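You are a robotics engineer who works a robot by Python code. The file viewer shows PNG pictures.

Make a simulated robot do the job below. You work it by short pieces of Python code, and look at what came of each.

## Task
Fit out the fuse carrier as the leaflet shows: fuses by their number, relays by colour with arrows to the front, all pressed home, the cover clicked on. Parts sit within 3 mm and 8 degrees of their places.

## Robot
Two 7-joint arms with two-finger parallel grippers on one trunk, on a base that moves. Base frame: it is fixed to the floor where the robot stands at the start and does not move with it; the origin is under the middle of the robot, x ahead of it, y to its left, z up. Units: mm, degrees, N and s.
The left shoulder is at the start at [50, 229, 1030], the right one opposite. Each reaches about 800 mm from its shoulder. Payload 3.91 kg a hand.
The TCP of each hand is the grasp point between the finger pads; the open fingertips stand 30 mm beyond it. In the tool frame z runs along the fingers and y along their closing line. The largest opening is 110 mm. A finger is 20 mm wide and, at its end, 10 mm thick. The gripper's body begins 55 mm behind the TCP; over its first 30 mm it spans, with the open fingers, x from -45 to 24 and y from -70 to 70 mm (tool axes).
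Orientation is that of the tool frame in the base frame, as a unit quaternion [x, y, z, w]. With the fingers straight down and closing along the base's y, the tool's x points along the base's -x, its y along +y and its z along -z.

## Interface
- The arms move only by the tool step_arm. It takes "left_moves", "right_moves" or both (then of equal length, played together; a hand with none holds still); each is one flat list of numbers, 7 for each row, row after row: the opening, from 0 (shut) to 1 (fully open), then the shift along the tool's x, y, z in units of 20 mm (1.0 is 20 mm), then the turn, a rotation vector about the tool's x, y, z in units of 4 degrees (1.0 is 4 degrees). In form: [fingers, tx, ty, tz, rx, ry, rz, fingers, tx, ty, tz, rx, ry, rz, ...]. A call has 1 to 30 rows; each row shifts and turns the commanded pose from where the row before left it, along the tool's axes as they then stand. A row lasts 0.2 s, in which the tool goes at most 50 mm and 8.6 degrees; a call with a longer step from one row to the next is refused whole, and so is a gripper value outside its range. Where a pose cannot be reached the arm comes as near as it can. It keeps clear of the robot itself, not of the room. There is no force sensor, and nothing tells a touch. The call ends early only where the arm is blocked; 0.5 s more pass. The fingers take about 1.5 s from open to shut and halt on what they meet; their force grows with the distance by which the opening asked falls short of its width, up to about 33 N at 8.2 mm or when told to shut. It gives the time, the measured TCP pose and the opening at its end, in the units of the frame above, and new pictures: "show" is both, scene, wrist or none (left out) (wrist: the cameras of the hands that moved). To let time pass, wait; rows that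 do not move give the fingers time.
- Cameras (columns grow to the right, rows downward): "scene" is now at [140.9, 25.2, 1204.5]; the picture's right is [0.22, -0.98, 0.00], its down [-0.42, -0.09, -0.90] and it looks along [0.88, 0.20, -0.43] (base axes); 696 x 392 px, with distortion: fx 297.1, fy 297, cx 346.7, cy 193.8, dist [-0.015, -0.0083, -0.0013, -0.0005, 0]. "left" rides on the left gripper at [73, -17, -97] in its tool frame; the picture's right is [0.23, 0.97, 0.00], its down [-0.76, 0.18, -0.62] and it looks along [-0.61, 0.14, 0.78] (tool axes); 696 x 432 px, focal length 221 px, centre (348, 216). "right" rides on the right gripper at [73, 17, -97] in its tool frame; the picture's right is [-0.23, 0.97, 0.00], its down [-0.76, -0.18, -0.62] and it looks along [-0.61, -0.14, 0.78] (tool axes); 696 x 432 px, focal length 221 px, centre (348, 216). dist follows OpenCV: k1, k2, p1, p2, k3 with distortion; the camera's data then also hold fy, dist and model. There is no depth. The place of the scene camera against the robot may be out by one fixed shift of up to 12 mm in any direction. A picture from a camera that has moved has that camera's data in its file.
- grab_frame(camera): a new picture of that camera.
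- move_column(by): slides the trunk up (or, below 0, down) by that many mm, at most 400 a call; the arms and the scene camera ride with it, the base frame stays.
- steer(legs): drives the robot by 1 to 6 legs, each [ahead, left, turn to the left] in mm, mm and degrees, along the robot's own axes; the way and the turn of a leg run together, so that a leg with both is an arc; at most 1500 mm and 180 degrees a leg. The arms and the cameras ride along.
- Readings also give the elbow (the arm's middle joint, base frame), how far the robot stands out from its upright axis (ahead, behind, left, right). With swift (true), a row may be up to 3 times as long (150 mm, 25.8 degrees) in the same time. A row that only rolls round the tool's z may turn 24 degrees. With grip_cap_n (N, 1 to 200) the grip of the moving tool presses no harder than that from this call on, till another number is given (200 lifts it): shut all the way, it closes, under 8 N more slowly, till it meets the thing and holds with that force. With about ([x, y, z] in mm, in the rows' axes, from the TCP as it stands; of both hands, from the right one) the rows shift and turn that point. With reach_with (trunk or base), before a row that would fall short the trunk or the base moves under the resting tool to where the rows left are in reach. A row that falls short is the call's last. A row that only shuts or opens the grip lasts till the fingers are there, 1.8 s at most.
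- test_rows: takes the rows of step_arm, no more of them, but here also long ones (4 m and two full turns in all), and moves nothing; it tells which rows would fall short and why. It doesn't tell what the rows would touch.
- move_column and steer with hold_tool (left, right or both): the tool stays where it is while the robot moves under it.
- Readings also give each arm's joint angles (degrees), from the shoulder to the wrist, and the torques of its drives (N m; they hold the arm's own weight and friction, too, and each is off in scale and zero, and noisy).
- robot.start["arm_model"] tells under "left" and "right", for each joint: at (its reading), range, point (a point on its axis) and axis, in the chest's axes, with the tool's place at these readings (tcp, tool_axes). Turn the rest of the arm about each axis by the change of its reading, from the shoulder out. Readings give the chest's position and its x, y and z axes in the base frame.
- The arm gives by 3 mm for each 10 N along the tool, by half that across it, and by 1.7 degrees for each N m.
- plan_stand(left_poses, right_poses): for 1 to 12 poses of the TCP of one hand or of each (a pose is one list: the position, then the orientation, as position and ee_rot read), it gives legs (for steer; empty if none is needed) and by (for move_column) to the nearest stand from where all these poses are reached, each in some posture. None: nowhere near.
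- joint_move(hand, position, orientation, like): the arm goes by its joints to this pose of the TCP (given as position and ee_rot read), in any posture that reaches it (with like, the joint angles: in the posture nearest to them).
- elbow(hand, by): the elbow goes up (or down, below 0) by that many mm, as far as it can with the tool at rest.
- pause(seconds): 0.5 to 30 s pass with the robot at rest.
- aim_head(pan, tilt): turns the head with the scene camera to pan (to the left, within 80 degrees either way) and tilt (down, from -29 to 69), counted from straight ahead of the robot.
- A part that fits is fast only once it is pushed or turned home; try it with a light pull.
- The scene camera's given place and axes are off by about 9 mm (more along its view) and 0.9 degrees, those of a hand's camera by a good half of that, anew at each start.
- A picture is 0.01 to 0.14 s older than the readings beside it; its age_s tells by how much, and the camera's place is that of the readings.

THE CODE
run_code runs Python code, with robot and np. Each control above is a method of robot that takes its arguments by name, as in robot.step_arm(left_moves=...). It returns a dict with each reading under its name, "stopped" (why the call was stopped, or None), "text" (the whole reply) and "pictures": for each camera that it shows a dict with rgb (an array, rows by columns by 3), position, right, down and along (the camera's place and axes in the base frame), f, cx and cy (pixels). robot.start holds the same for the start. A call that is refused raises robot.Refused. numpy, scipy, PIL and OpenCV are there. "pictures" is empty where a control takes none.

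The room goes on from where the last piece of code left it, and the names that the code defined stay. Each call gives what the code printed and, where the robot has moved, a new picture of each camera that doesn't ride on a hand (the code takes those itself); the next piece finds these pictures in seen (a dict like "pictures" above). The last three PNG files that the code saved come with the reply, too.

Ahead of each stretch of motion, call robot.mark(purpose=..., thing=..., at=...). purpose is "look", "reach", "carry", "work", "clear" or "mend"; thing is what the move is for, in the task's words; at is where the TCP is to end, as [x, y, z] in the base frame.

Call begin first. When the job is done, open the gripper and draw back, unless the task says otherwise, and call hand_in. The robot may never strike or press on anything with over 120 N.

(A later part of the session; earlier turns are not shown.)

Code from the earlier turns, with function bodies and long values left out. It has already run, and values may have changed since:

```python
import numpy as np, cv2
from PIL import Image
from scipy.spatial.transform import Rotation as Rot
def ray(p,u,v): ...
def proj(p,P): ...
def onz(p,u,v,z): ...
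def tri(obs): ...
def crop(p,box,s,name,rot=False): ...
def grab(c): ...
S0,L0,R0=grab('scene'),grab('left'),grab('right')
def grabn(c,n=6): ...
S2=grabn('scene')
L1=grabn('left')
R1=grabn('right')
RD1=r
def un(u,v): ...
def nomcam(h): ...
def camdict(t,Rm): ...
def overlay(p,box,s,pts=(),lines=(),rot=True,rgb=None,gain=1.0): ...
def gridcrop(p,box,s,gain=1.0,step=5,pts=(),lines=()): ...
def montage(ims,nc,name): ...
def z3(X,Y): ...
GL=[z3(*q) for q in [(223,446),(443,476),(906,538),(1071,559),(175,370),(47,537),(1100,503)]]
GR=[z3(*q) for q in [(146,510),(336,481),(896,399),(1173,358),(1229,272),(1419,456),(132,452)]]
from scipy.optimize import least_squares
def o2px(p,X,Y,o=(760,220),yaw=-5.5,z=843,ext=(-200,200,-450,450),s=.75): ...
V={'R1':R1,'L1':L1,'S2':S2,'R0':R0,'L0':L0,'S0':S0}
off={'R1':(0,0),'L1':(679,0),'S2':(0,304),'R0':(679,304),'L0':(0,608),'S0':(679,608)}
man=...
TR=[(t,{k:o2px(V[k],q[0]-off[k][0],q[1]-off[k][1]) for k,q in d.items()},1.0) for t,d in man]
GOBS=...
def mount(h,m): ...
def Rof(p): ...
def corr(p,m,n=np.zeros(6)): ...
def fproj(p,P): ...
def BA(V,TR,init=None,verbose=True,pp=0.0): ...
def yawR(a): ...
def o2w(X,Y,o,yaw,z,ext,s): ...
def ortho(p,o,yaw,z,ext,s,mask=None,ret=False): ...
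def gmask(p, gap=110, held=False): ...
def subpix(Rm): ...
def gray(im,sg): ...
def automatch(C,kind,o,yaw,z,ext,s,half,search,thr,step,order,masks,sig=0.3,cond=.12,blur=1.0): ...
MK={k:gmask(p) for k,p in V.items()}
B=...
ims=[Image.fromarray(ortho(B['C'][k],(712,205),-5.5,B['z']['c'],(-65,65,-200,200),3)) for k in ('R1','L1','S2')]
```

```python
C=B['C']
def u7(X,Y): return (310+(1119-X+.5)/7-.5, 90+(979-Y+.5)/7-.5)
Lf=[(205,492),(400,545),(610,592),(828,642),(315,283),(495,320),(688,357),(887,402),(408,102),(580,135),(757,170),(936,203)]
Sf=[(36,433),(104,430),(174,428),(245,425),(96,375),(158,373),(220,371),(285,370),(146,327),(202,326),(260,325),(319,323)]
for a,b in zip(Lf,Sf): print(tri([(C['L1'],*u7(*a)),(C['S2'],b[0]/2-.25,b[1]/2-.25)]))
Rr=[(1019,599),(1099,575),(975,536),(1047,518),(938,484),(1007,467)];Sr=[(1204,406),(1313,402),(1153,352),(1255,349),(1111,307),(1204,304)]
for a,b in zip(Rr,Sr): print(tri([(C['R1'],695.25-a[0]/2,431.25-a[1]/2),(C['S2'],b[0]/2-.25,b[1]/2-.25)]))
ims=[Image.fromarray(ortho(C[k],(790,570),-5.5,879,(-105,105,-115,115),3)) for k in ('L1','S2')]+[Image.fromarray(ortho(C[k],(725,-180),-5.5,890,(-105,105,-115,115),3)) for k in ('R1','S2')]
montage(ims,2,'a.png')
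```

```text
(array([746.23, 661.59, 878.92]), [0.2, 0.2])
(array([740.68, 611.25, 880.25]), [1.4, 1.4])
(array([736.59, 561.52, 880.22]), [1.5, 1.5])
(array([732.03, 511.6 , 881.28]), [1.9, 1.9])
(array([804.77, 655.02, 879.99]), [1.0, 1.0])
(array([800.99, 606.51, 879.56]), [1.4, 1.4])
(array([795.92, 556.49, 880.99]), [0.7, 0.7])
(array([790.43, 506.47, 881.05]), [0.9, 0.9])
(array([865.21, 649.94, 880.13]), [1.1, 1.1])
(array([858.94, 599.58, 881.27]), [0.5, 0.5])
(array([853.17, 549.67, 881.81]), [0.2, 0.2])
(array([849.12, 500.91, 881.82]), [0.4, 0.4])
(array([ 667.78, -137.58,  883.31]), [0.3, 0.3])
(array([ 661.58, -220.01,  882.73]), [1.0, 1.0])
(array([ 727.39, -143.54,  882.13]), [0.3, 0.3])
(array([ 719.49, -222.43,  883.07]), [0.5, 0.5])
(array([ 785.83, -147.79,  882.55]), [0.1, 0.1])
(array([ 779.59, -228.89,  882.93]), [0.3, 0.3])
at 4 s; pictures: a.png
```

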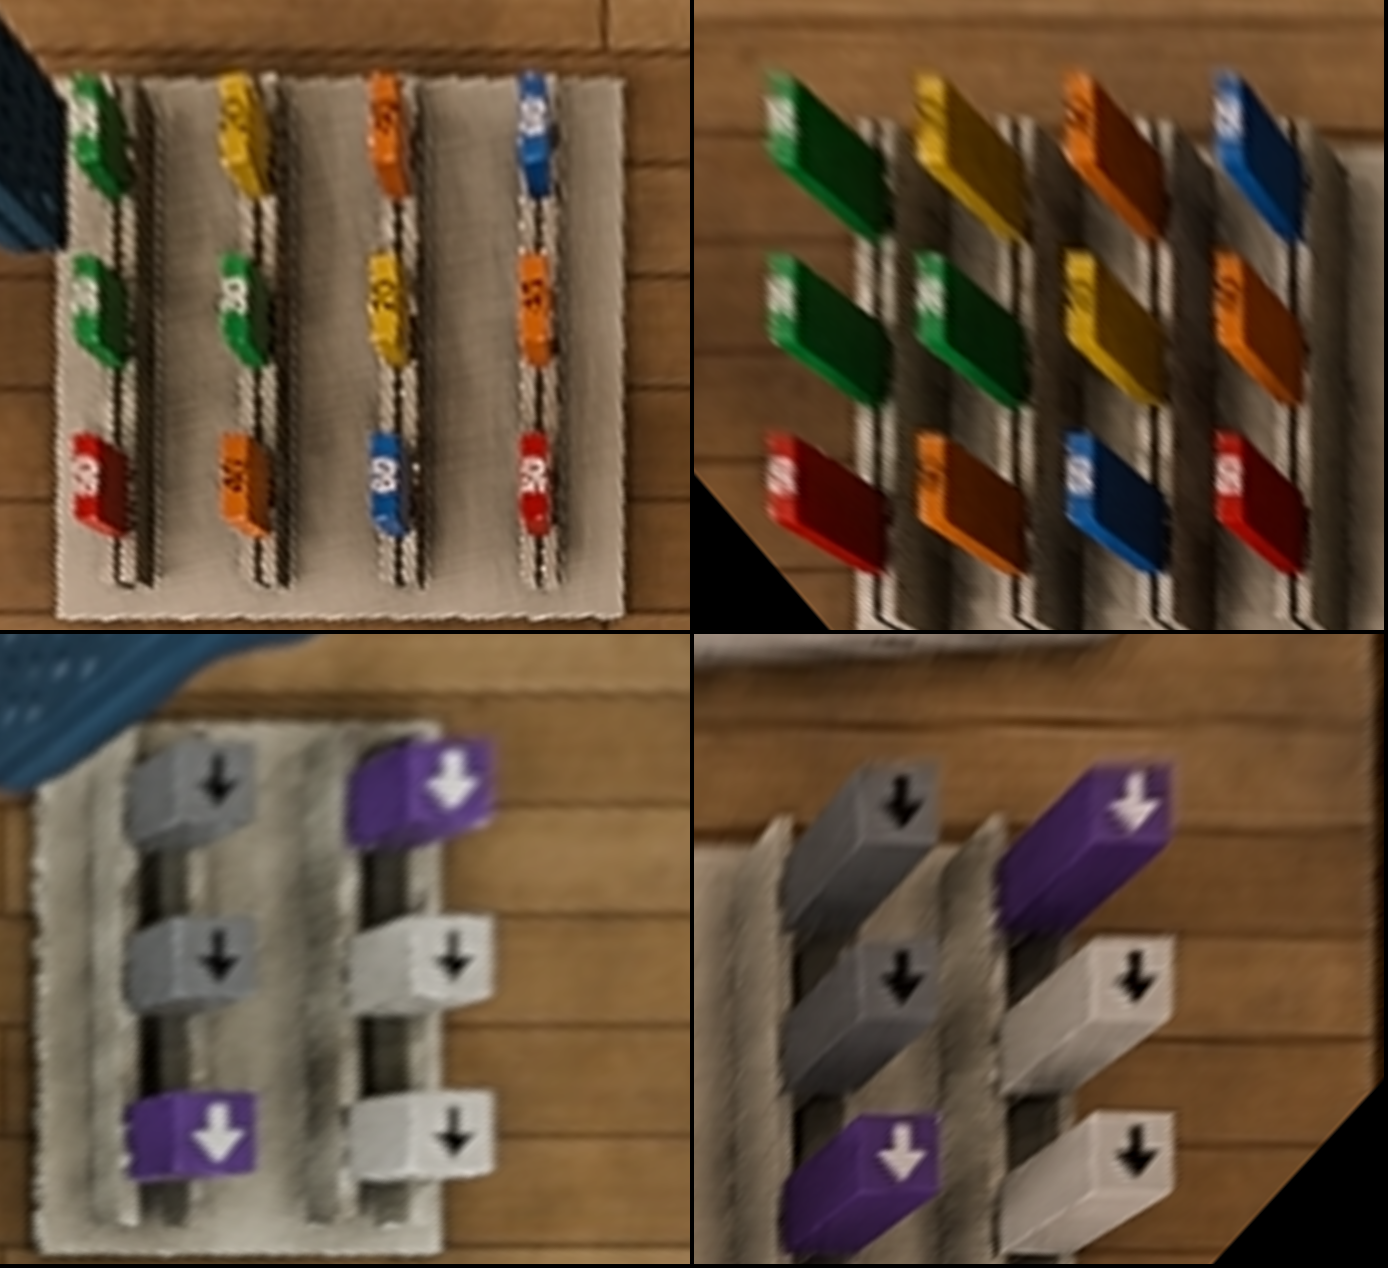

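```python
from scipy.spatial.transform import Slerp
YAW=-5.5
DOWN=np.diag([-1.,1,-1])
def Rdown(yaw): return yawR(yaw)@DOWN
CMD={'left':[np.array([696.4,501.2,1117.2]),Rdown(-5.45)],'right':[np.array([706.4,140.6,1169.2]),Rdown(-5.5)]}
OPEN={'left':1.0,'right':1.0}
LOG=[]
def smooth_path(pts,rad):
    pts=[np.array(p,float) for p in pts];out=[pts[0]]
    for i in range(1,len(pts)-1):
        a,b,c=pts[i-1],pts[i],pts[i+1];ra=rad[i-1] if hasattr(rad,'__len__') else rad
        la,lc=np.linalg.norm(a-b),np.linalg.norm(c-b)
        p0=b+(a-b)/la*min(ra,la*(.5 if i>1 else 1));p1=b+(c-b)/lc*min(ra,lc*(.5 if i<len(pts)-2 else 1))
        out+=[(1-t)**2*p0+2*t*(1-t)*b+t*t*p1 for t in np.linspace(0,1,12)]
    out.append(pts[-1]);return np.array(out)
def plan(h,pts,R1=None,gap=None,v=36,v0=12,v1=8,acc=12,rad=25,nmin=1,rspan=(0,1),gspan=0.0):
    p0,R0=CMD[h];R1=R0 if R1 is None else R1
    P=smooth_path([p0]+list(pts),rad);s=np.r_[0,np.cumsum(np.linalg.norm(np.diff(P,axis=0),axis=1))];L=s[-1]
    ang=np.degrees(Rot.from_matrix(R0.T@R1).magnitude())
    n=nmin
    while True:
        w=np.array([min(v,v0+acc*i,v1+acc*(n-1-i)) for i in range(n)],float)
        fr=np.cumsum(w)/w.sum();rf=np.clip((fr-rspan[0])/(rspan[1]-rspan[0]),0,1)
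        if w.sum()>=L and ang*np.diff(np.r_[0,rf]).max()<=8.0: break
        n+=1
    sl=Slerp([0,1],Rot.from_matrix([R0,R1]));out=[]
    for f,g in zip(fr,rf):
        op=OPEN[h] if (gap is None or f<gspan) else gap/110
        out.append((np.array([np.interp(f*L,s+np.arange(len(s))*1e-9,P[:,k]) for k in range(3)]),sl(g).as_matrix(),op))
    return out
def torows(h,poses):
    p,Rm=CMD[h];rows=[]
    for q,Rq,op in poses:
        rows+= [float(op)]+list(map(float,Rm.T@(q-p)/20))+list(map(float,np.degrees(Rot.from_matrix(Rm.T@Rq).as_rotvec())/4));p,Rm=q,Rq
    return rows
def run(left=None,right=None,**kw):
    global RD
    d={h:list(x) for h,x in(('left',left),('right',right)) if x};n=max(map(len,d.values()))
    for h in d: d[h]+=[d[h][-1]]*(n-len(d[h]))
    RD=robot.step_arm(**{h+'_moves':torows(h,x) for h,x in d.items()},**kw)
    for h,x in d.items():
        CMD[h]=[x[-1][0].copy(),x[-1][1].copy()];OPEN[h]=x[-1][2]
        print(h,'n',n,'t',RD['clock'],'cmd',CMD[h][0],'read-cmd',np.array(RD[h+'_position'])-CMD[h][0],'rot',np.degrees(Rot.from_matrix(Rot.from_quat(RD[h+'_ee_rot']).as_matrix()@CMD[h][1].T).as_rotvec()),'gap',RD[h+'_finger_gap'])
    LOG.append((RD,{h:list(CMD[h]) for h in CMD}))
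    if RD['stopped']: print('STOPPED',RD['stopped']);print(RD['text']);raise RuntimeError('stopped')
    return RD
def hold(h,gap=None,n=1): return [(CMD[h][0].copy(),CMD[h][1].copy(),OPEN[h] if gap is None else gap/110)]*n
def shot(h,n=4):
    p=grabn(h,n);p['cam']=h
    if h!='scene': p['rd']=RD;p['gap']=RD[h+'_finger_gap'];p['cmd']=[x.copy() for x in CMD[h]]
    return p
def fusexy(r,c): return o2w(534-149.3*(3-c),478-179.5*r,(790,570),-5.5,879,(-105,105,-115,115),3)
print([fusexy(r,c) for r in range(3) for c in range(4)])
tgt=fusexy(0,2)+[0,0,30+18]
robot.mark(purpose="reach",thing="blue 60 A fuse",at=list(tgt))
ps=plan('left',[tgt+[0,0,70]],Rdown(YAW),gap=24)
print(robot.test_rows(left_moves=torows('left',ps+[(tgt-[0,0,32],Rdown(YAW),.2)]))['text'])
run(ps)
L2=shot('left')
crop(L2,(0,0,696,432),2,'a.png',True)
```

```text
[array([744.19, 661.11, 879.  ]), array([739.42, 611.57, 879.  ]), array([734.65, 562.04, 879.  ]), array([729.88, 512.5 , 879.  ]), array([803.75, 655.38, 879.  ]), array([798.98, 605.84, 879.  ]), array([794.21, 556.3 , 879.  ]), array([789.44, 506.76, 879.  ]), array([863.3 , 649.64, 879.  ]), array([858.53, 600.1 , 879.  ]), array([853.76, 550.57, 879.  ]), array([848.99, 501.03, 879.  ])]
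every row is in reach
left n 7 t 5.9 cmd [734.65 562.04 997.  ] read-cmd [-0.55 -0.74 -1.  ] rot [-0.11  0.01  0.11] gap 23.5
at 6 s; pictures: scene, a.png
```

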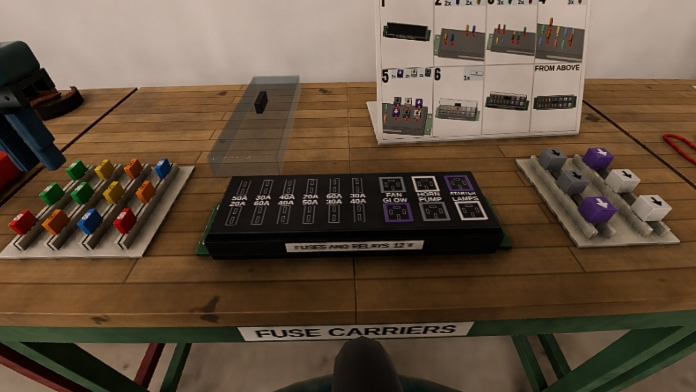

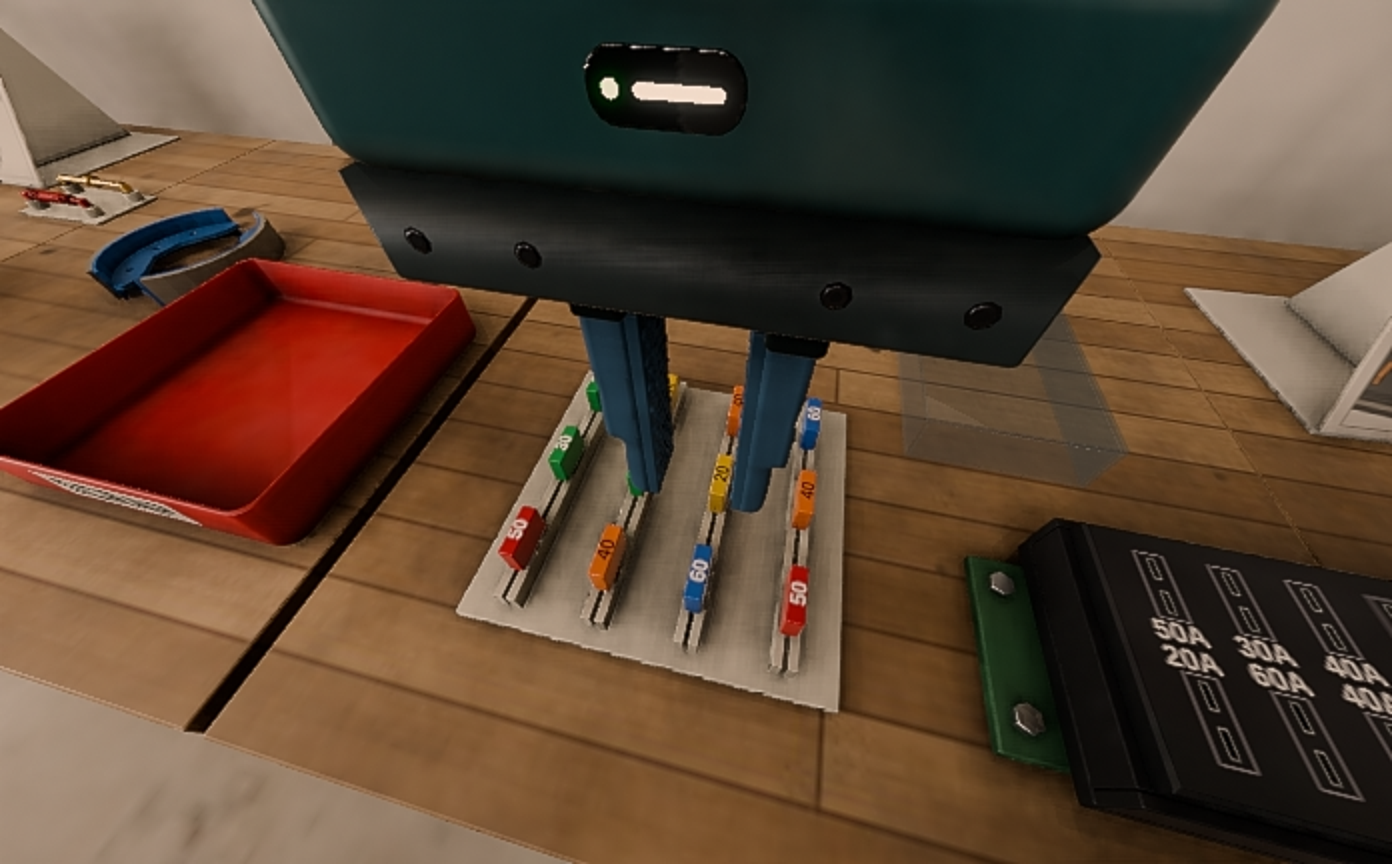

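```python
run(plan('left',[tgt]))
L3=shot('left')
crop(L3,(0,0,696,432),2,'a.png',True)
gridcrop(L3,(290,110,400,230),9,1.3).save('b.png')
```

```text
left n 5 t 7.2 cmd [734.65 562.04 927.  ] read-cmd [1.85 0.16 0.8 ] rot [-0.11  0.12 -0.  ] gap 23.5
at 7 s; pictures: scene, a.png, b.png
```

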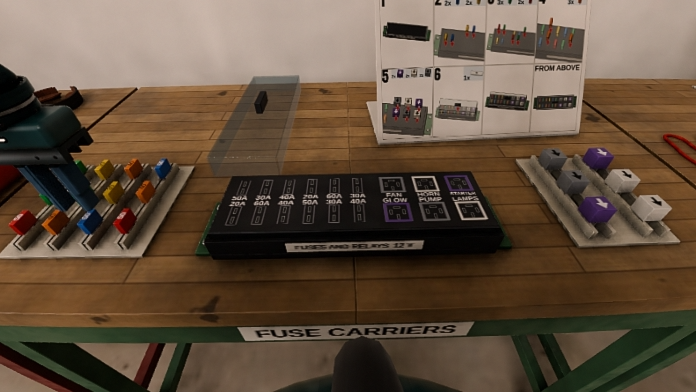

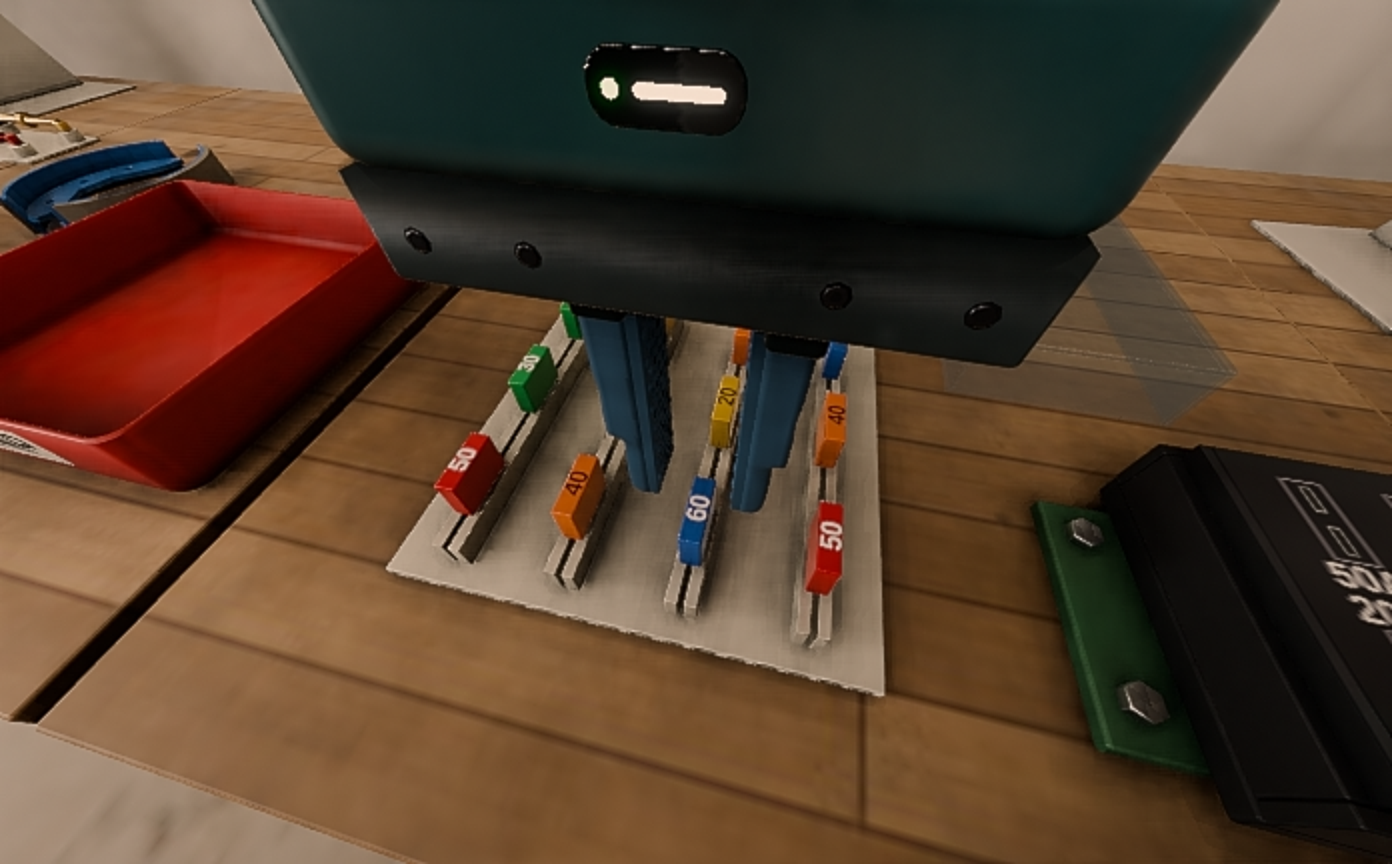

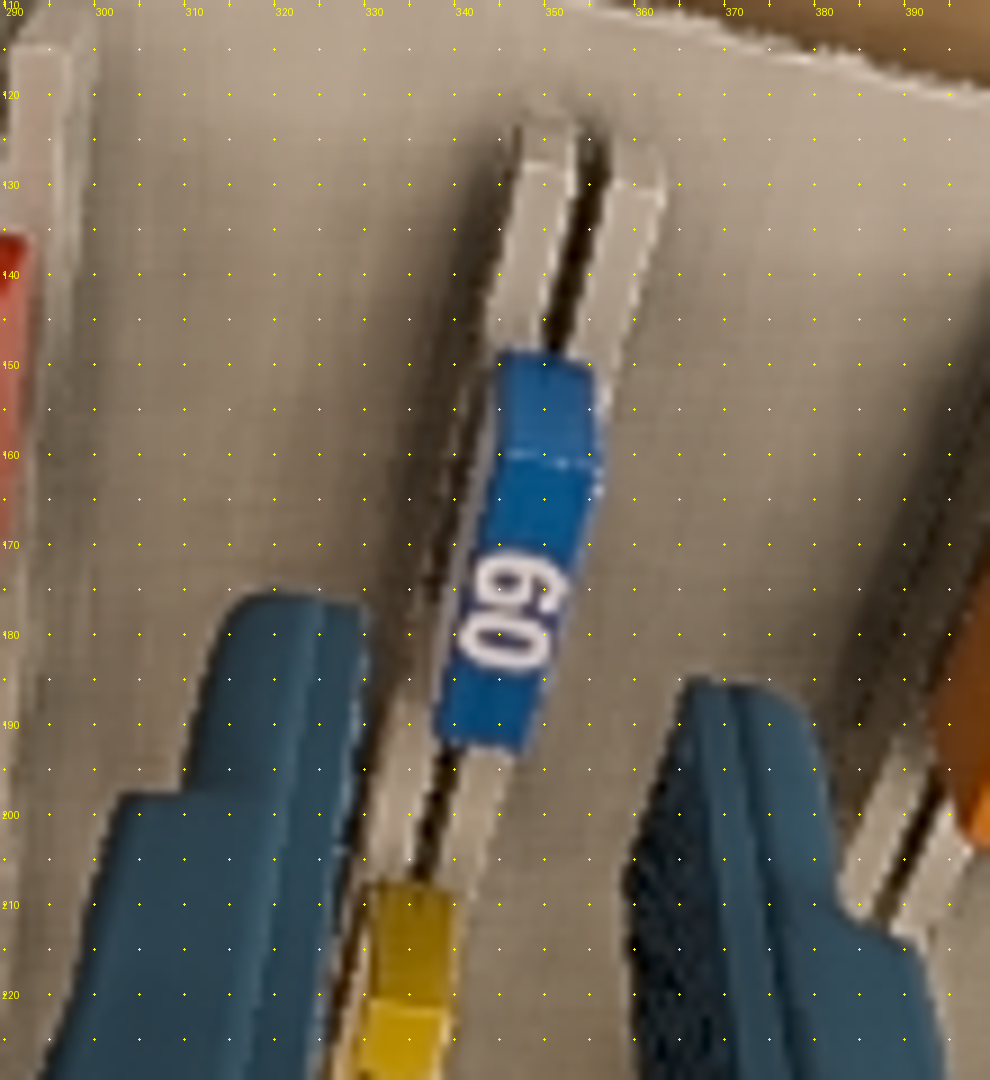

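```python
def fused(p):
    # average the camera reading with the TCP reading
    if 'rd' not in p or p.get('fused'): return p
    h=p['cam'];t,Rn=nomcam(h);Rt=Rot.from_quat(p['rd'][h+'_ee_rot']).as_matrix();pt=np.array(p['rd'][h+'_position'])
    Rc=Rof(p)@Rn.T;Rm=Rot.from_matrix([Rt,Rc]).mean().as_matrix();pc=p['position']-Rm@t
    p['dbg']=np.r_[Rt.T@(pc-pt),np.degrees(Rot.from_matrix(Rt.T@Rc).as_rotvec())]
    R2=Rm@Rn;p.update(position=(pc+pt)/2+Rm@t,right=R2[:,0],down=R2[:,1],along=R2[:,2],fused=True);return p
L1['rd']=RD1;R1['rd']=RD1;L0['rd']=robot.start;R0['rd']=robot.start
V.update(L2=L2,L3=L3)
for k,p in V.items():
    fused(p)
    if 'dbg' in p: print(k,p['dbg'])
GO={h:[(n,s,q,110.) for n,s,q in GOBS[h]] for h in GOBS}
GO['left']+=[('tipn',-1,(330.6,177.0),23.5),('tipn',1,(366.2,184.6),23.5),('tipf',1,(358.3,207.5),23.5)]
def BA(V,TR,init,verbose=True,extra=None):
    names=list(V);nv=len(names);X0=[]
    IC={k:(init['C'][k] if k in init['C'] else corr(V[k],init['M'][V[k]['cam']])) for k in names}
    for t,d,s in TR:
        if t=='f': X0.append(tri([(IC[k],*q) for k,q in d.items()])[0])
        else:
            k=list(d)[0];X0.append(onz(IC[k],*d[k],init['z'][t]))
    x0=np.concatenate([init['x'][:38],np.zeros(6*nv),np.array(X0).ravel()]);x0[36:38]=-.5
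    idx={k:[(i,d[k],s) for i,(t,d,s) in enumerate(TR) if k in d] for k in names}
    idx={k:(np.array([a[0] for a in v],int),np.array([a[1] for a in v]).reshape(-1,2),np.array([a[2] for a in v])) for k,v in idx.items()}
    ic=np.array([i for i,t in enumerate(TR) if t[0]=='c'],int);it=np.array([i for i,t in enumerate(TR) if t[0]=='t'],int)
    sig=np.array([[.8,.8,.8,.12,.12,.12] if V[k]['cam']=='scene' else [.6,.6,.6,.09,.09,.09] for k in names])
    def unpack(x):
        M={'left':x[0:6],'right':x[6:12],'scene':x[12:18]};C={}
        for j,k in enumerate(names):
            C[k]=corr(V[k],M[V[k]['cam']],x[38+6*j:44+6*j])
            if V[k]['cam']=='scene': C[k]['position']=C[k]['position']+x[18:21]
            else: C[k]['cx']=348+x[36];C[k]['cy']=216+x[37]
        return M,C,x[38+6*nv:].reshape(-1,3)
    def res(x,own=False):
        M,C,X=unpack(x);g=x[21:34];o=[]
        for h in('left','right'):
            c=camdict(*mount(h,M[h]));c['cx']+=x[36];c['cy']+=x[37]
            P=np.array([np.array(dict(tipn=(g[0],gp/2,30),tipf=(-g[0],gp/2,30),so=g[1:4],si=g[4:7],b1=g[7:10],b2=g[10:13])[n])*[1,s,1] for n,s,q,gp in GO[h]])
            o.append((fproj(c,P)-np.array([a[2] for a in GO[h]])).ravel()/0.35)
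        o+= [x[0:3]/5,x[3:6]/.5,x[6:9]/5,x[9:12]/.5,x[12:15]/8,x[15:18]/.8,x[18:21]/7,(x[36:38]+.5)/.05]
        o.append((x[38:38+6*nv].reshape(-1,6)/sig).ravel());o.append([(x[35]-843)/50])
        ow=[np.full(sum(map(len,o)),-1),ic,it]
        o.append((X[ic,2]-x[34])/.02);o.append((X[it,2]-x[35])/.02)
        for k in names:
            i,q,s=idx[k]
            if len(i): o.append(((fproj(C[k],X[i])-q)/s[:,None]).ravel());ow.append(np.repeat(i,2))
        return np.concatenate(ow) if own else np.concatenate(o)
    own=res(x0,True);rr=np.where(own>=0)[0];n0=38+6*nv
    def jac(x):
        f=res(x);J=np.zeros((len(f),len(x)));e=1e-4
        for j in range(n0):
            y=x.copy();y[j]+=e;J[:,j]=(res(y)-f)/e
        for a in range(3):
            y=x.copy();y[n0+a::3]+=e;J[rr,n0+3*own[rr]+a]=((res(y)-f)/e)[rr]
        return J
    x=x0.copy()
    for itn in range(8):
        f=res(x);J=jac(x);w=np.where(own>=0,1/np.sqrt(1+(f/2)**2),1) if itn>1 else np.ones(len(f))
        w[len(f)-len(rr):len(f)-len(rr)+len(ic)+len(it)]=1
        Jw=J*w[:,None];H=Jw.T@Jw+1e-9*np.eye(len(x));x=x-np.linalg.solve(H,Jw.T@(f*w))
    f=res(x);M,C,X=unpack(x);sd=np.sqrt(np.diag(np.linalg.inv(H)))
    if verbose:
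        print('cost',(f**2).sum(),len(f));print(M);print('sd',sd[:12]);print('grip',x[21:34],'z',x[34:36],sd[34:36])
        print('gripres',f[:2*len(GO['left'])+2*len(GO['right'])]*.35)
        for j,k in enumerate(names):
            i,q,s=idx[k]
            if len(i): print(k,len(i),np.sqrt(np.mean((fproj(C[k],X[i])-q)**2)).round(2),x[38+6*j:44+6*j])
    return dict(M=M,C=C,X=X,x=x,z={'c':x[34],'t':x[35]})
def tcp_of(c):
    t,Rm=mount(c['cam'],B['M'][c['cam']]);Rt=Rof(c)@Rm.T;return c['position']-Rt@t,Rt
def rvec(Ra,Rb): return np.degrees(Rot.from_matrix(Ra@Rb.T).as_rotvec())
for k in('L2','L3'):
    MK[k]=gmask(V[k],23.5);B['C'][k]=corr(V[k],B['M']['left']);B['C'][k].update(cx=347.5,cy=215.5)
def digitmatch(C,order,z=879):
    out=[]
    for r_ in range(3):
        for c_ in range(4):
            o=fusexy(r_,c_);s=4;O={}
            for k in order:
                im,m,uv=ortho(C[k],o,YAW,z,(-14,14,-9,9),s,MK[k],True)
                if m.mean()>.95: O[k]=gray(im,2.0)
            ks=list(O)
            if len(ks)<2: continue
            T=O[ks[0]][16:-16,22:-22];d={ks[0]:fproj(C[ks[0]],o)[0]}
            for b in ks[1:]:
                q=subpix(cv2.matchTemplate(O[b],T,cv2.TM_CCOEFF_NORMED))
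                if q is not None and q[2]>.75: d[b]=fproj(C[b],o2w(36+q[0]-22,56+q[1]-16,o,YAW,z,(-14,14,-9,9),s))[0]
            if len(d)>1: out.append(('f',d,.3))
    return out
for it in range(2):
    Tc=automatch(B['C'],'c',(712,205),-5.5,B['z']['c'],(-65,65,-190,190),2,22,7,.8,40,['R1','L2','L1','S2','L3','R0','L0'],MK)
    Tt=automatch(B['C'],'t',(850,320),-5.5,B['z']['t'],(-330,330,-750,650),1,15,5,.8,36,['L2','L3','R1','L1','S2','R0','L0'],MK,sig=.4)
    Td=digitmatch(B['C'],['L2','L3','L1'])
    print(len(Tc),len(Tt),len(Td))
    B=BA(V,TR+Tc+Tt+Td,B,verbose=it==1)
print(B['X'][-len(Td):])
for k in('L2','L3'):
    p_,R_=tcp_of(B['C'][k]);print(k,p_-V[k]['cmd'][0],rvec(R_,V[k]['cmd'][1]))
ims=[Image.fromarray(ortho(B['C'][k],(790,570),-5.5,879,(-85,85,-115,85),3.5)) for k in ('L2','L3')]
montage(ims,2,'a.png')
```

```text
R1 [ 0.02  2.14 -0.05  0.09  0.19 -0.03]
L1 [-1.71 -0.11  1.1  -0.15 -0.01  0.12]
R0 [ 0.5   3.07  1.56 -0.1   0.08 -0.06]
L0 [0.02 1.5  0.41 0.11 0.12 0.08]
L2 [-0.17  1.54 -0.04 -0.12  0.09  0.1 ]
L3 [-1.63  0.96  1.14 -0.06 -0.03 -0.03]
45 22 4
46 26 4
cost 113.69175417775472 711
{'left': array([ 1.78, -5.36, -8.5 , -0.16, -0.11, -0.06]), 'right': array([ 0.12,  4.79,  3.55,  0.05, -0.41,  0.13]), 'scene': array([-0.75,  9.2 , -0.41, -0.33,  0.13,  1.2 ])}
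sd [0.17 0.26 0.23 0.09 0.06 0.05 0.18 0.23 0.22 0.1  0.07 0.04]
grip [  9.65  22.8   45.16 -61.95  22.81  24.8  -61.96  21.38  55.04 -52.57
  22.31  54.01 -71.9 ] z [892.03 837.14] [0.54 0.66]
gripres [ 0.2   0.12 -0.05  0.23  0.28 -0.14  0.12  0.43  0.23  0.14  0.12  0.02
  0.09  0.14  0.17  0.02 -0.31 -0.4  -0.03  0.05 -0.26 -0.18  0.61  0.5
 -0.97 -0.08 -0.36 -0.75 -0.1  -0.07  0.03 -0.03  0.26 -0.28 -0.1   0.02
  0.16 -0.22  0.12  0.07  0.08 -0.18  0.22  0.04 -0.35  0.25 -0.02 -0.03
 -0.37  0.31]
R1 66 0.13 [ 0.17  0.07  0.42 -0.05 -0.01  0.03]
L1 51 0.13 [ 0.06 -0.13  0.17  0.01  0.03  0.  ]
S2 66 0.16 [ 0.12  0.03 -0.19  0.01  0.01  0.02]
R0 13 0.25 [ 0.05 -0.04 -0.24  0.01  0.07 -0.02]
L0 12 0.26 [-0.01 -0.2  -0.27  0.05 -0.02  0.01]
S0 8 0.36 [-0.13  0.06  0.19 -0.01 -0.01  0.01]
L2 25 0.24 [ 0.26  0.23  0.35 -0.    0.02 -0.02]
L3 15 0.16 [-0.44  0.05 -0.47 -0.02  0.01  0.03]
[[744.34 661.15 878.81]
 [739.27 611.51 879.41]
 [734.75 562.05 878.87]
 [730.2  512.59 878.41]]
L2 [-0.03  0.38 -1.11] [-0.05  0.04  0.09]
L3 [2.55 0.12 0.65] [-0.06  0.09 -0.  ]
at 7 s; pictures: a.png
```

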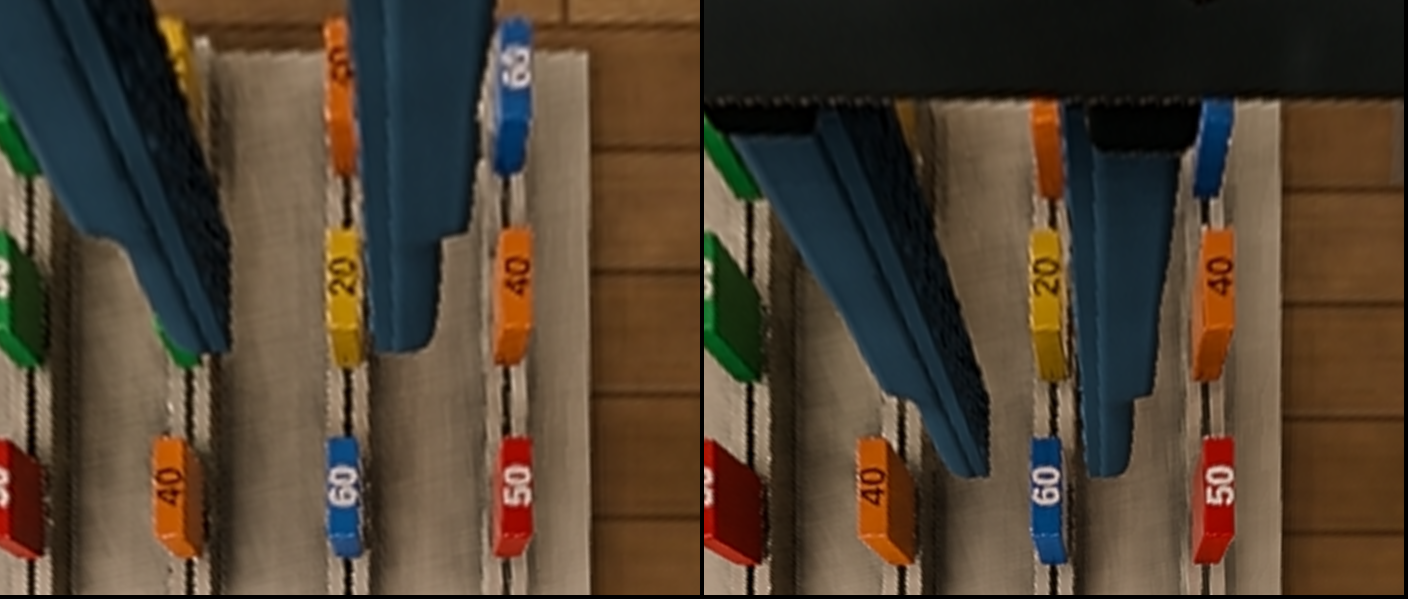

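```python
def boxlines(c,ctr,dims,Rm=None,vis=True):
    # ctr = centre of the top face; dims=(lx,ly,h)
    Rm=yawR(YAW) if Rm is None else Rm
    lx,ly,hh=dims;Pc={(a,b,d):np.array(ctr)+Rm@[a*lx/2,b*ly/2,-hh*d] for a in(1,-1) for b in(1,-1) for d in(0,1)}
    loc=Rm.T@(c['position']-np.array(ctr))
    fv={('x',1):loc[0]>lx/2,('x',-1):loc[0]<-lx/2,('y',1):loc[1]>ly/2,('y',-1):loc[1]<-ly/2,('z',0):loc[2]>0,('z',1):loc[2]<-hh}
    E=[]
    for k1 in Pc:
        for k2 in Pc:
            df=[i for i in range(3) if k1[i]!=k2[i]]
            if len(df)==1 and k1<k2:
                fs=[fv[('xyz'[i],k1[i])] for i in range(3) if i!=df[0]]
                if any(fs) or not vis: E.append((Pc[k1],Pc[k2],sum(fs)==1,k1,k2))
    return E
def pl(c,E): return [fproj(c,np.array([e[0],e[1]])) for e in E]
def sample(img,uv): return cv2.remap(img,uv[...,0].astype(np.float32),uv[...,1].astype(np.float32),cv2.INTER_LINEAR)
def edgepts(c,E,mask=None,w=2.5,n=9,silonly=True,minc=12):
    img=c['rgb'].astype(np.float32);out=[]
    ts=np.arange(-w-1,w+1.01,.25)
    for a,b,sil,k1,k2 in E:
        if silonly and not sil: continue
        ua,ub=fproj(c,np.array([a,b]));L=np.linalg.norm(ub-ua)
        if L<5: continue
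        d=(ub-ua)/L;nr=np.array([-d[1],d[0]]);m=min(.3,2.0/L)
        for f in np.linspace(m,1-m,int(np.clip(L/3,2,n))):
            u=fproj(c,a+(b-a)*f)[0]
            if not(4<u[0]<690 and 4<u[1]<img.shape[0]-5): continue
            if mask is not None and not mask[int(round(u[1])),int(round(u[0]))]: continue
            pr=np.mean([sample(img,(u+d*e+ts[:,None]*nr)[None])[0] for e in(-.7,0,.7)],0)
            g=np.linalg.norm(pr[6:]-pr[:-6],axis=1);tt=ts[3:-3];j=np.argmax(g*np.exp(-tt**2/(2*(w*1.2)**2)))
            if g[j]<minc or j<1 or j>len(g)-2: continue
            lo,hi=max(0,j-3),min(len(g),j+4);ww=np.clip(g[lo:hi]-.6*g[j],0,None);t0=(ww*tt[lo:hi]).sum()/ww.sum()
            out.append((k1,k2,f,u+t0*nr,nr))
    return out
def fitbox(cams,ctr,dims,free,yaw=None,masks=None,iters=3,prior=None,w0=2.5,silonly=True):
    x=np.r_[ctr,dims,YAW if yaw is None else yaw].astype(float);x00=x.copy()
    for it in range(iters):
        obs=[(c,edgepts(c,boxlines(c,x[:3],x[3:6],yawR(x[6])),None if masks is None else masks[i],w=w0 if it==0 else 1.5,silonly=silonly)) for i,c in enumerate(cams)]
        def res(y):
            z=x.copy();z[free]=y;Rm=yawR(z[6]);o=[]
            cn=lambda k:z[:3]+Rm@[k[0]*z[3]/2,k[1]*z[4]/2,-z[5]*k[2]]
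            for c,ob in obs:
                if not ob: continue
                P=np.array([cn(a)*(1-f)+cn(b)*f for a,b,f,u,nr in ob]);o.append(((fproj(c,P)-np.array([q[3] for q in ob]))*np.array([q[4] for q in ob])).sum(1))
            o.append((y-x00[free])*.03);return np.concatenate(o)
        s=least_squares(res,x[free],loss='soft_l1',f_scale=.3);x[free]=s.x
    return x,np.median(np.abs(s.fun)),len(s.fun)
C=B['C']
for r_,c_ in[(0,0),(0,1),(0,2),(0,3),(1,0),(1,2),(1,3)]:
    x,e,n=fitbox([C['L1'],C['L2'],C['L3']],fusexy(r_,c_),(29.2,8.9,21.6),[0,1,2,3,4,5,6],masks=[MK['L1'],MK['L2'],MK['L3']])
    print(r_,c_,x,yawR(YAW).T@(x[:3]-fusexy(r_,c_)),round(e,2),n)
L=[]
for r_ in range(2):
    for c_ in range(4): L+=pl(C['L3'],boxlines(C['L3'],fusexy(r_,c_),(29.2,8.9,21.6)))
overlay(L3,(260,110,490,260),6,lines=L).save('a.png')
```

```text
0 0 [745.68 662.78 876.24  28.29   7.84  23.05  -6.14] [ 1.32  1.8  -2.76] 0.28 79
0 1 [740.52 612.01 877.34  28.85   8.17  20.02  -4.81] [ 1.06  0.54 -1.66] 0.11 75
0 2 [735.19 562.28 878.56  28.32   8.27  20.54  -4.89] [ 0.52  0.29 -0.44] 0.15 77
0 3 [731.28 512.72 877.57  27.32   7.75  23.34  -4.26] [ 1.38  0.35 -1.43] 0.21 76
1 0 [801.92 654.01 881.23  27.74   8.58  20.92  -5.39] [-1.69 -1.54  2.23] 0.11 56
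1 2 [793.47 557.18 881.47  23.57   7.07  25.45  -6.9 ] [-0.82  0.81  2.47] 0.35 45
1 3 [795.7  506.64 877.03  36.63   7.88  21.18  -4.2 ] [ 6.25  0.48 -1.97] 0.13 49
at 7 s; pictures: a.png
```

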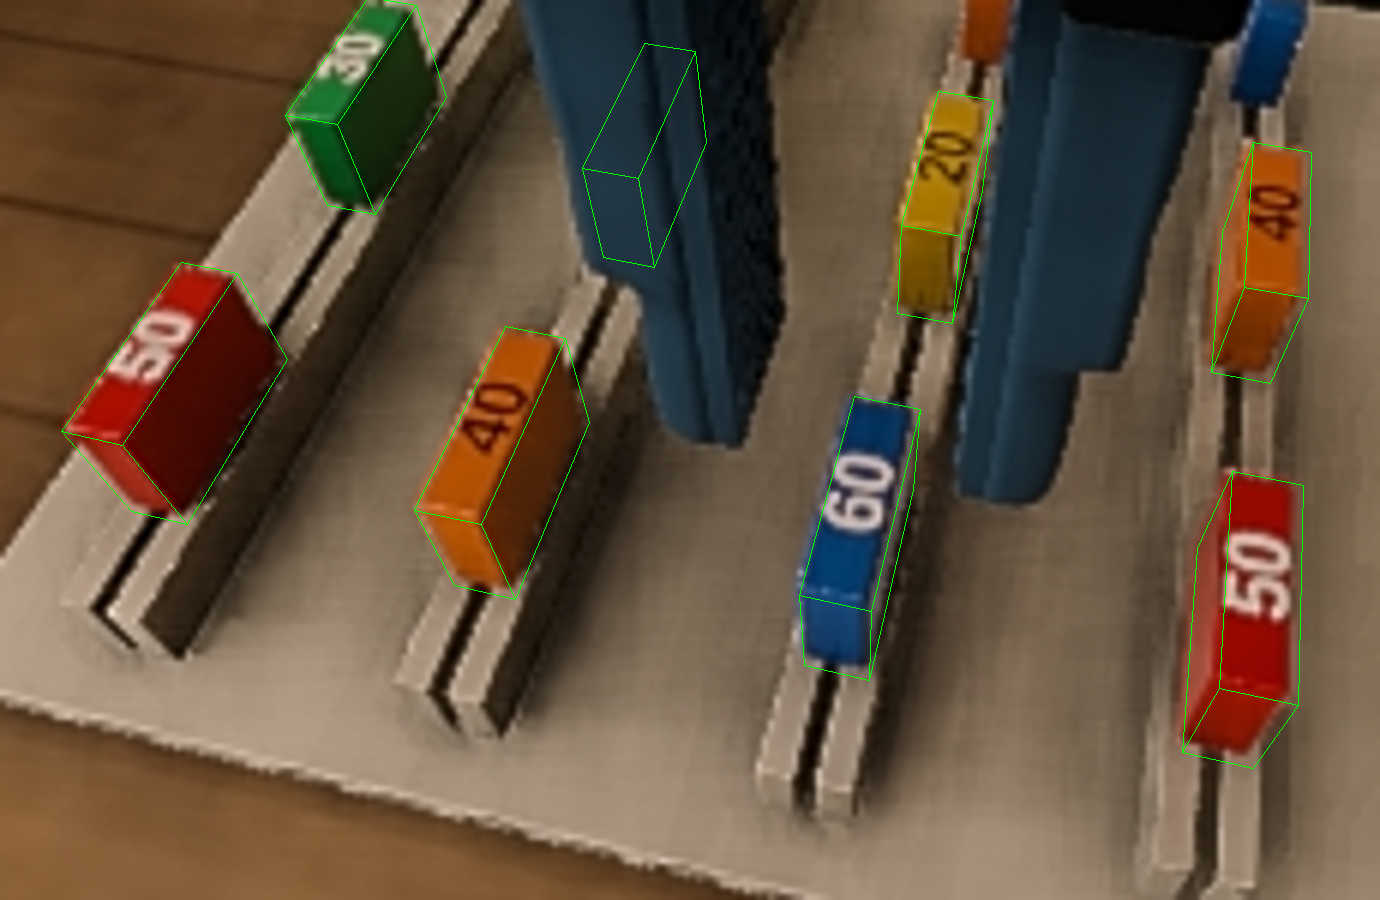

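```python
def fk(h,rd):
    m=robot.start['arm_model'][h];q=np.array(rd[h+'_joint angles'])-m['at'];p=np.array(m['tcp']);Rm=np.array(m['tool_axes']).T
    for i in range(6,-1,-1):
        a=np.array(m['axis'][i]);Q=Rot.from_rotvec(a/np.linalg.norm(a)*np.radians(q[i])).as_matrix();o=np.array(m['point'][i]);p=o+Q@(p-o);Rm=Q@Rm
    return p,Rm
for k in('L1','L2','L3'):
    rd=V[k]['rd'];p_,R_=fk('left',rd);print(k,yawR(-5.5)@p_+[307.0,241.6,1030.4],tcp_of(B['C'][k])[0],rd['chest position'],rd['robot x, y, heading'],rd['trunk travel left (down, up)'],rd['left_joint angles'],rd['left_joint torques'])
```

```text
L1 [ 701.13  500.65 1117.48] [ 697.42  501.59 1116.93] [302.7, 242.3, 1030.3] [307.2, 241.8, -5.5] [-250.0, 253.0] [-12.1, 134.1, 37.8, 99.0, 136.3, -98.9, 32.8] [6.88, 5.92, 5.08, -3.75, 0.07, -0.06, 0.03]
L2 [738.4  561.51 996.94] [734.62 562.41 995.89] [302.7, 242.3, 1030.3] [307.2, 241.8, -5.5] [-250.0, 253.0] [-19.1, 123.1, 28.0, 104.8, 121.4, -87.0, 27.6] [7.65, 8.01, 6.24, -2.84, 0.05, -0.04, 0.01]
L3 [740.52 561.46 928.12] [737.19 562.15 927.65] [302.8, 242.3, 1030.3] [307.2, 241.8, -5.5] [-250.0, 253.0] [-24.9, 120.8, 24.5, 109.5, 115.3, -77.9, 29.9] [8.32, 6.94, 6.06, -1.99, 0.0, 0.01, 0.06]
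at 7 s; pictures: none, as the robot has not moved
```

```python
FKOFF={'left':np.array([-3.6,.85,-.7]),'right':np.zeros(3)}
BASE=[np.array([307.0,241.6,1030.4]),-5.5]
def fkw(h,rd=None):
    p_,R_=fk(h,RD if rd is None else rd);return yawR(BASE[1])@p_+BASE[0]+FKOFF[h],yawR(BASE[1])@R_
run(plan('left',[[734.4,562.1,894.8]],v=14,v0=10,v1=5,acc=6)+hold('left')*0)
print(fkw('left')[0]-CMD['left'][0],rvec(fkw('left')[1],CMD['left'][1]))
L4=fused(shot('left'));print(L4['dbg'])
c=corr(L4,B['M']['left']);c.update(cx=347.5,cy=215.5)
L=[]
for r_ in range(2):
    for c_ in range(4): L+=pl(c,boxlines(c,fusexy(r_,c_),(29.2,8.9,21.6)))
overlay(L4,(250,120,500,280),5,lines=L).save('a.png')
```

```text
left n 4 t 8.3 cmd [734.4 562.1 894.8] read-cmd [ 1.1 -0.6 -0.6] rot [-0.11  0.01  0.11] gap 23.5
[ 0.42 -0.24 -0.52] [-0.01  0.06  0.02]
[-0.95 -0.29 -0.35 -0.17  0.08  0.15]
at 8 s; pictures: scene, a.png
```

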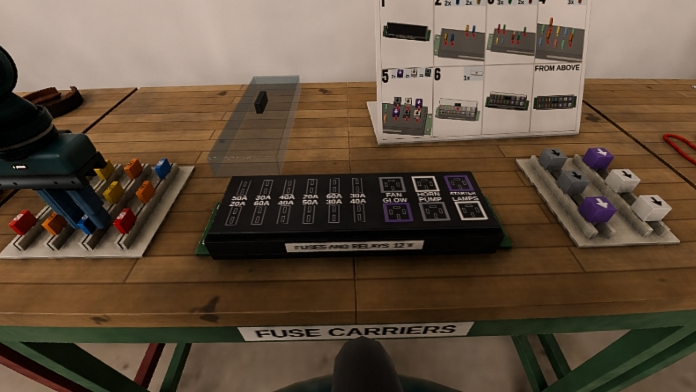

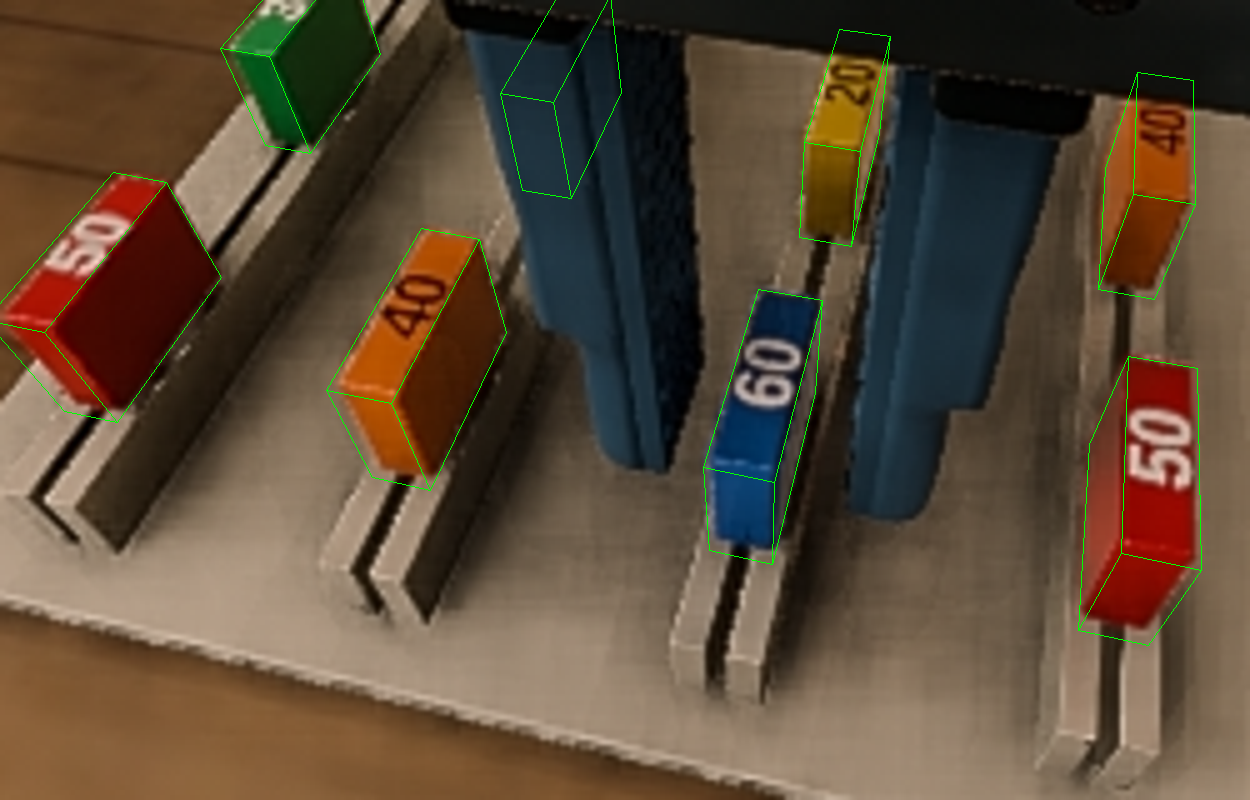

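```python
run(hold('left',0))
L5=fused(shot('left'));print(fkw('left')[0]-CMD['left'][0])
CAR=dict(o=np.array([712,205,892.0]),yaw=-5.5)
def slot0(row,col): return CAR['o']+yawR(CAR['yaw'])@[27.0 if row=='B' else -27.7,146.3-31.87*(col-1),0]
s_=slot0('F',2);print(s_)
end=s_+[0,0,21.6+16+12.7+25]
robot.mark(purpose="carry",thing="blue 60 A fuse",at=list(s_+[0,0,37.6]))
p0=CMD['left'][0]
run(plan('left',[[p0[0],p0[1],985],[end[0],end[1],985],end],v=36,v0=10,v1=4,acc=9,rad=[45,18]))
print(fkw('left')[0]-CMD['left'][0])
L6=fused(shot('left'))
crop(L6,(0,0,696,432),2,'a.png',True)
montage([gridcrop(p,(310,140,385,230),9,1.4) for p in(L5,L6)],2,'b.png')
```

```text
left n 1 t 9.1 cmd [734.4 562.1 894.8] read-cmd [ 1.  -0.6 -0.7] rot [-0.11  0.01  0.11] gap 7.5
[ 0.42 -0.24 -0.52]
[695.4  321.56 892.  ]
left n 13 t 12.1 cmd [695.4  321.56 967.3 ] read-cmd [ 0.2  -0.86  0.4 ] rot [-0.11  0.01  0.11] gap 7.5
[ 0.89 -0.24  0.45]
at 12 s; pictures: scene, a.png, b.png
```

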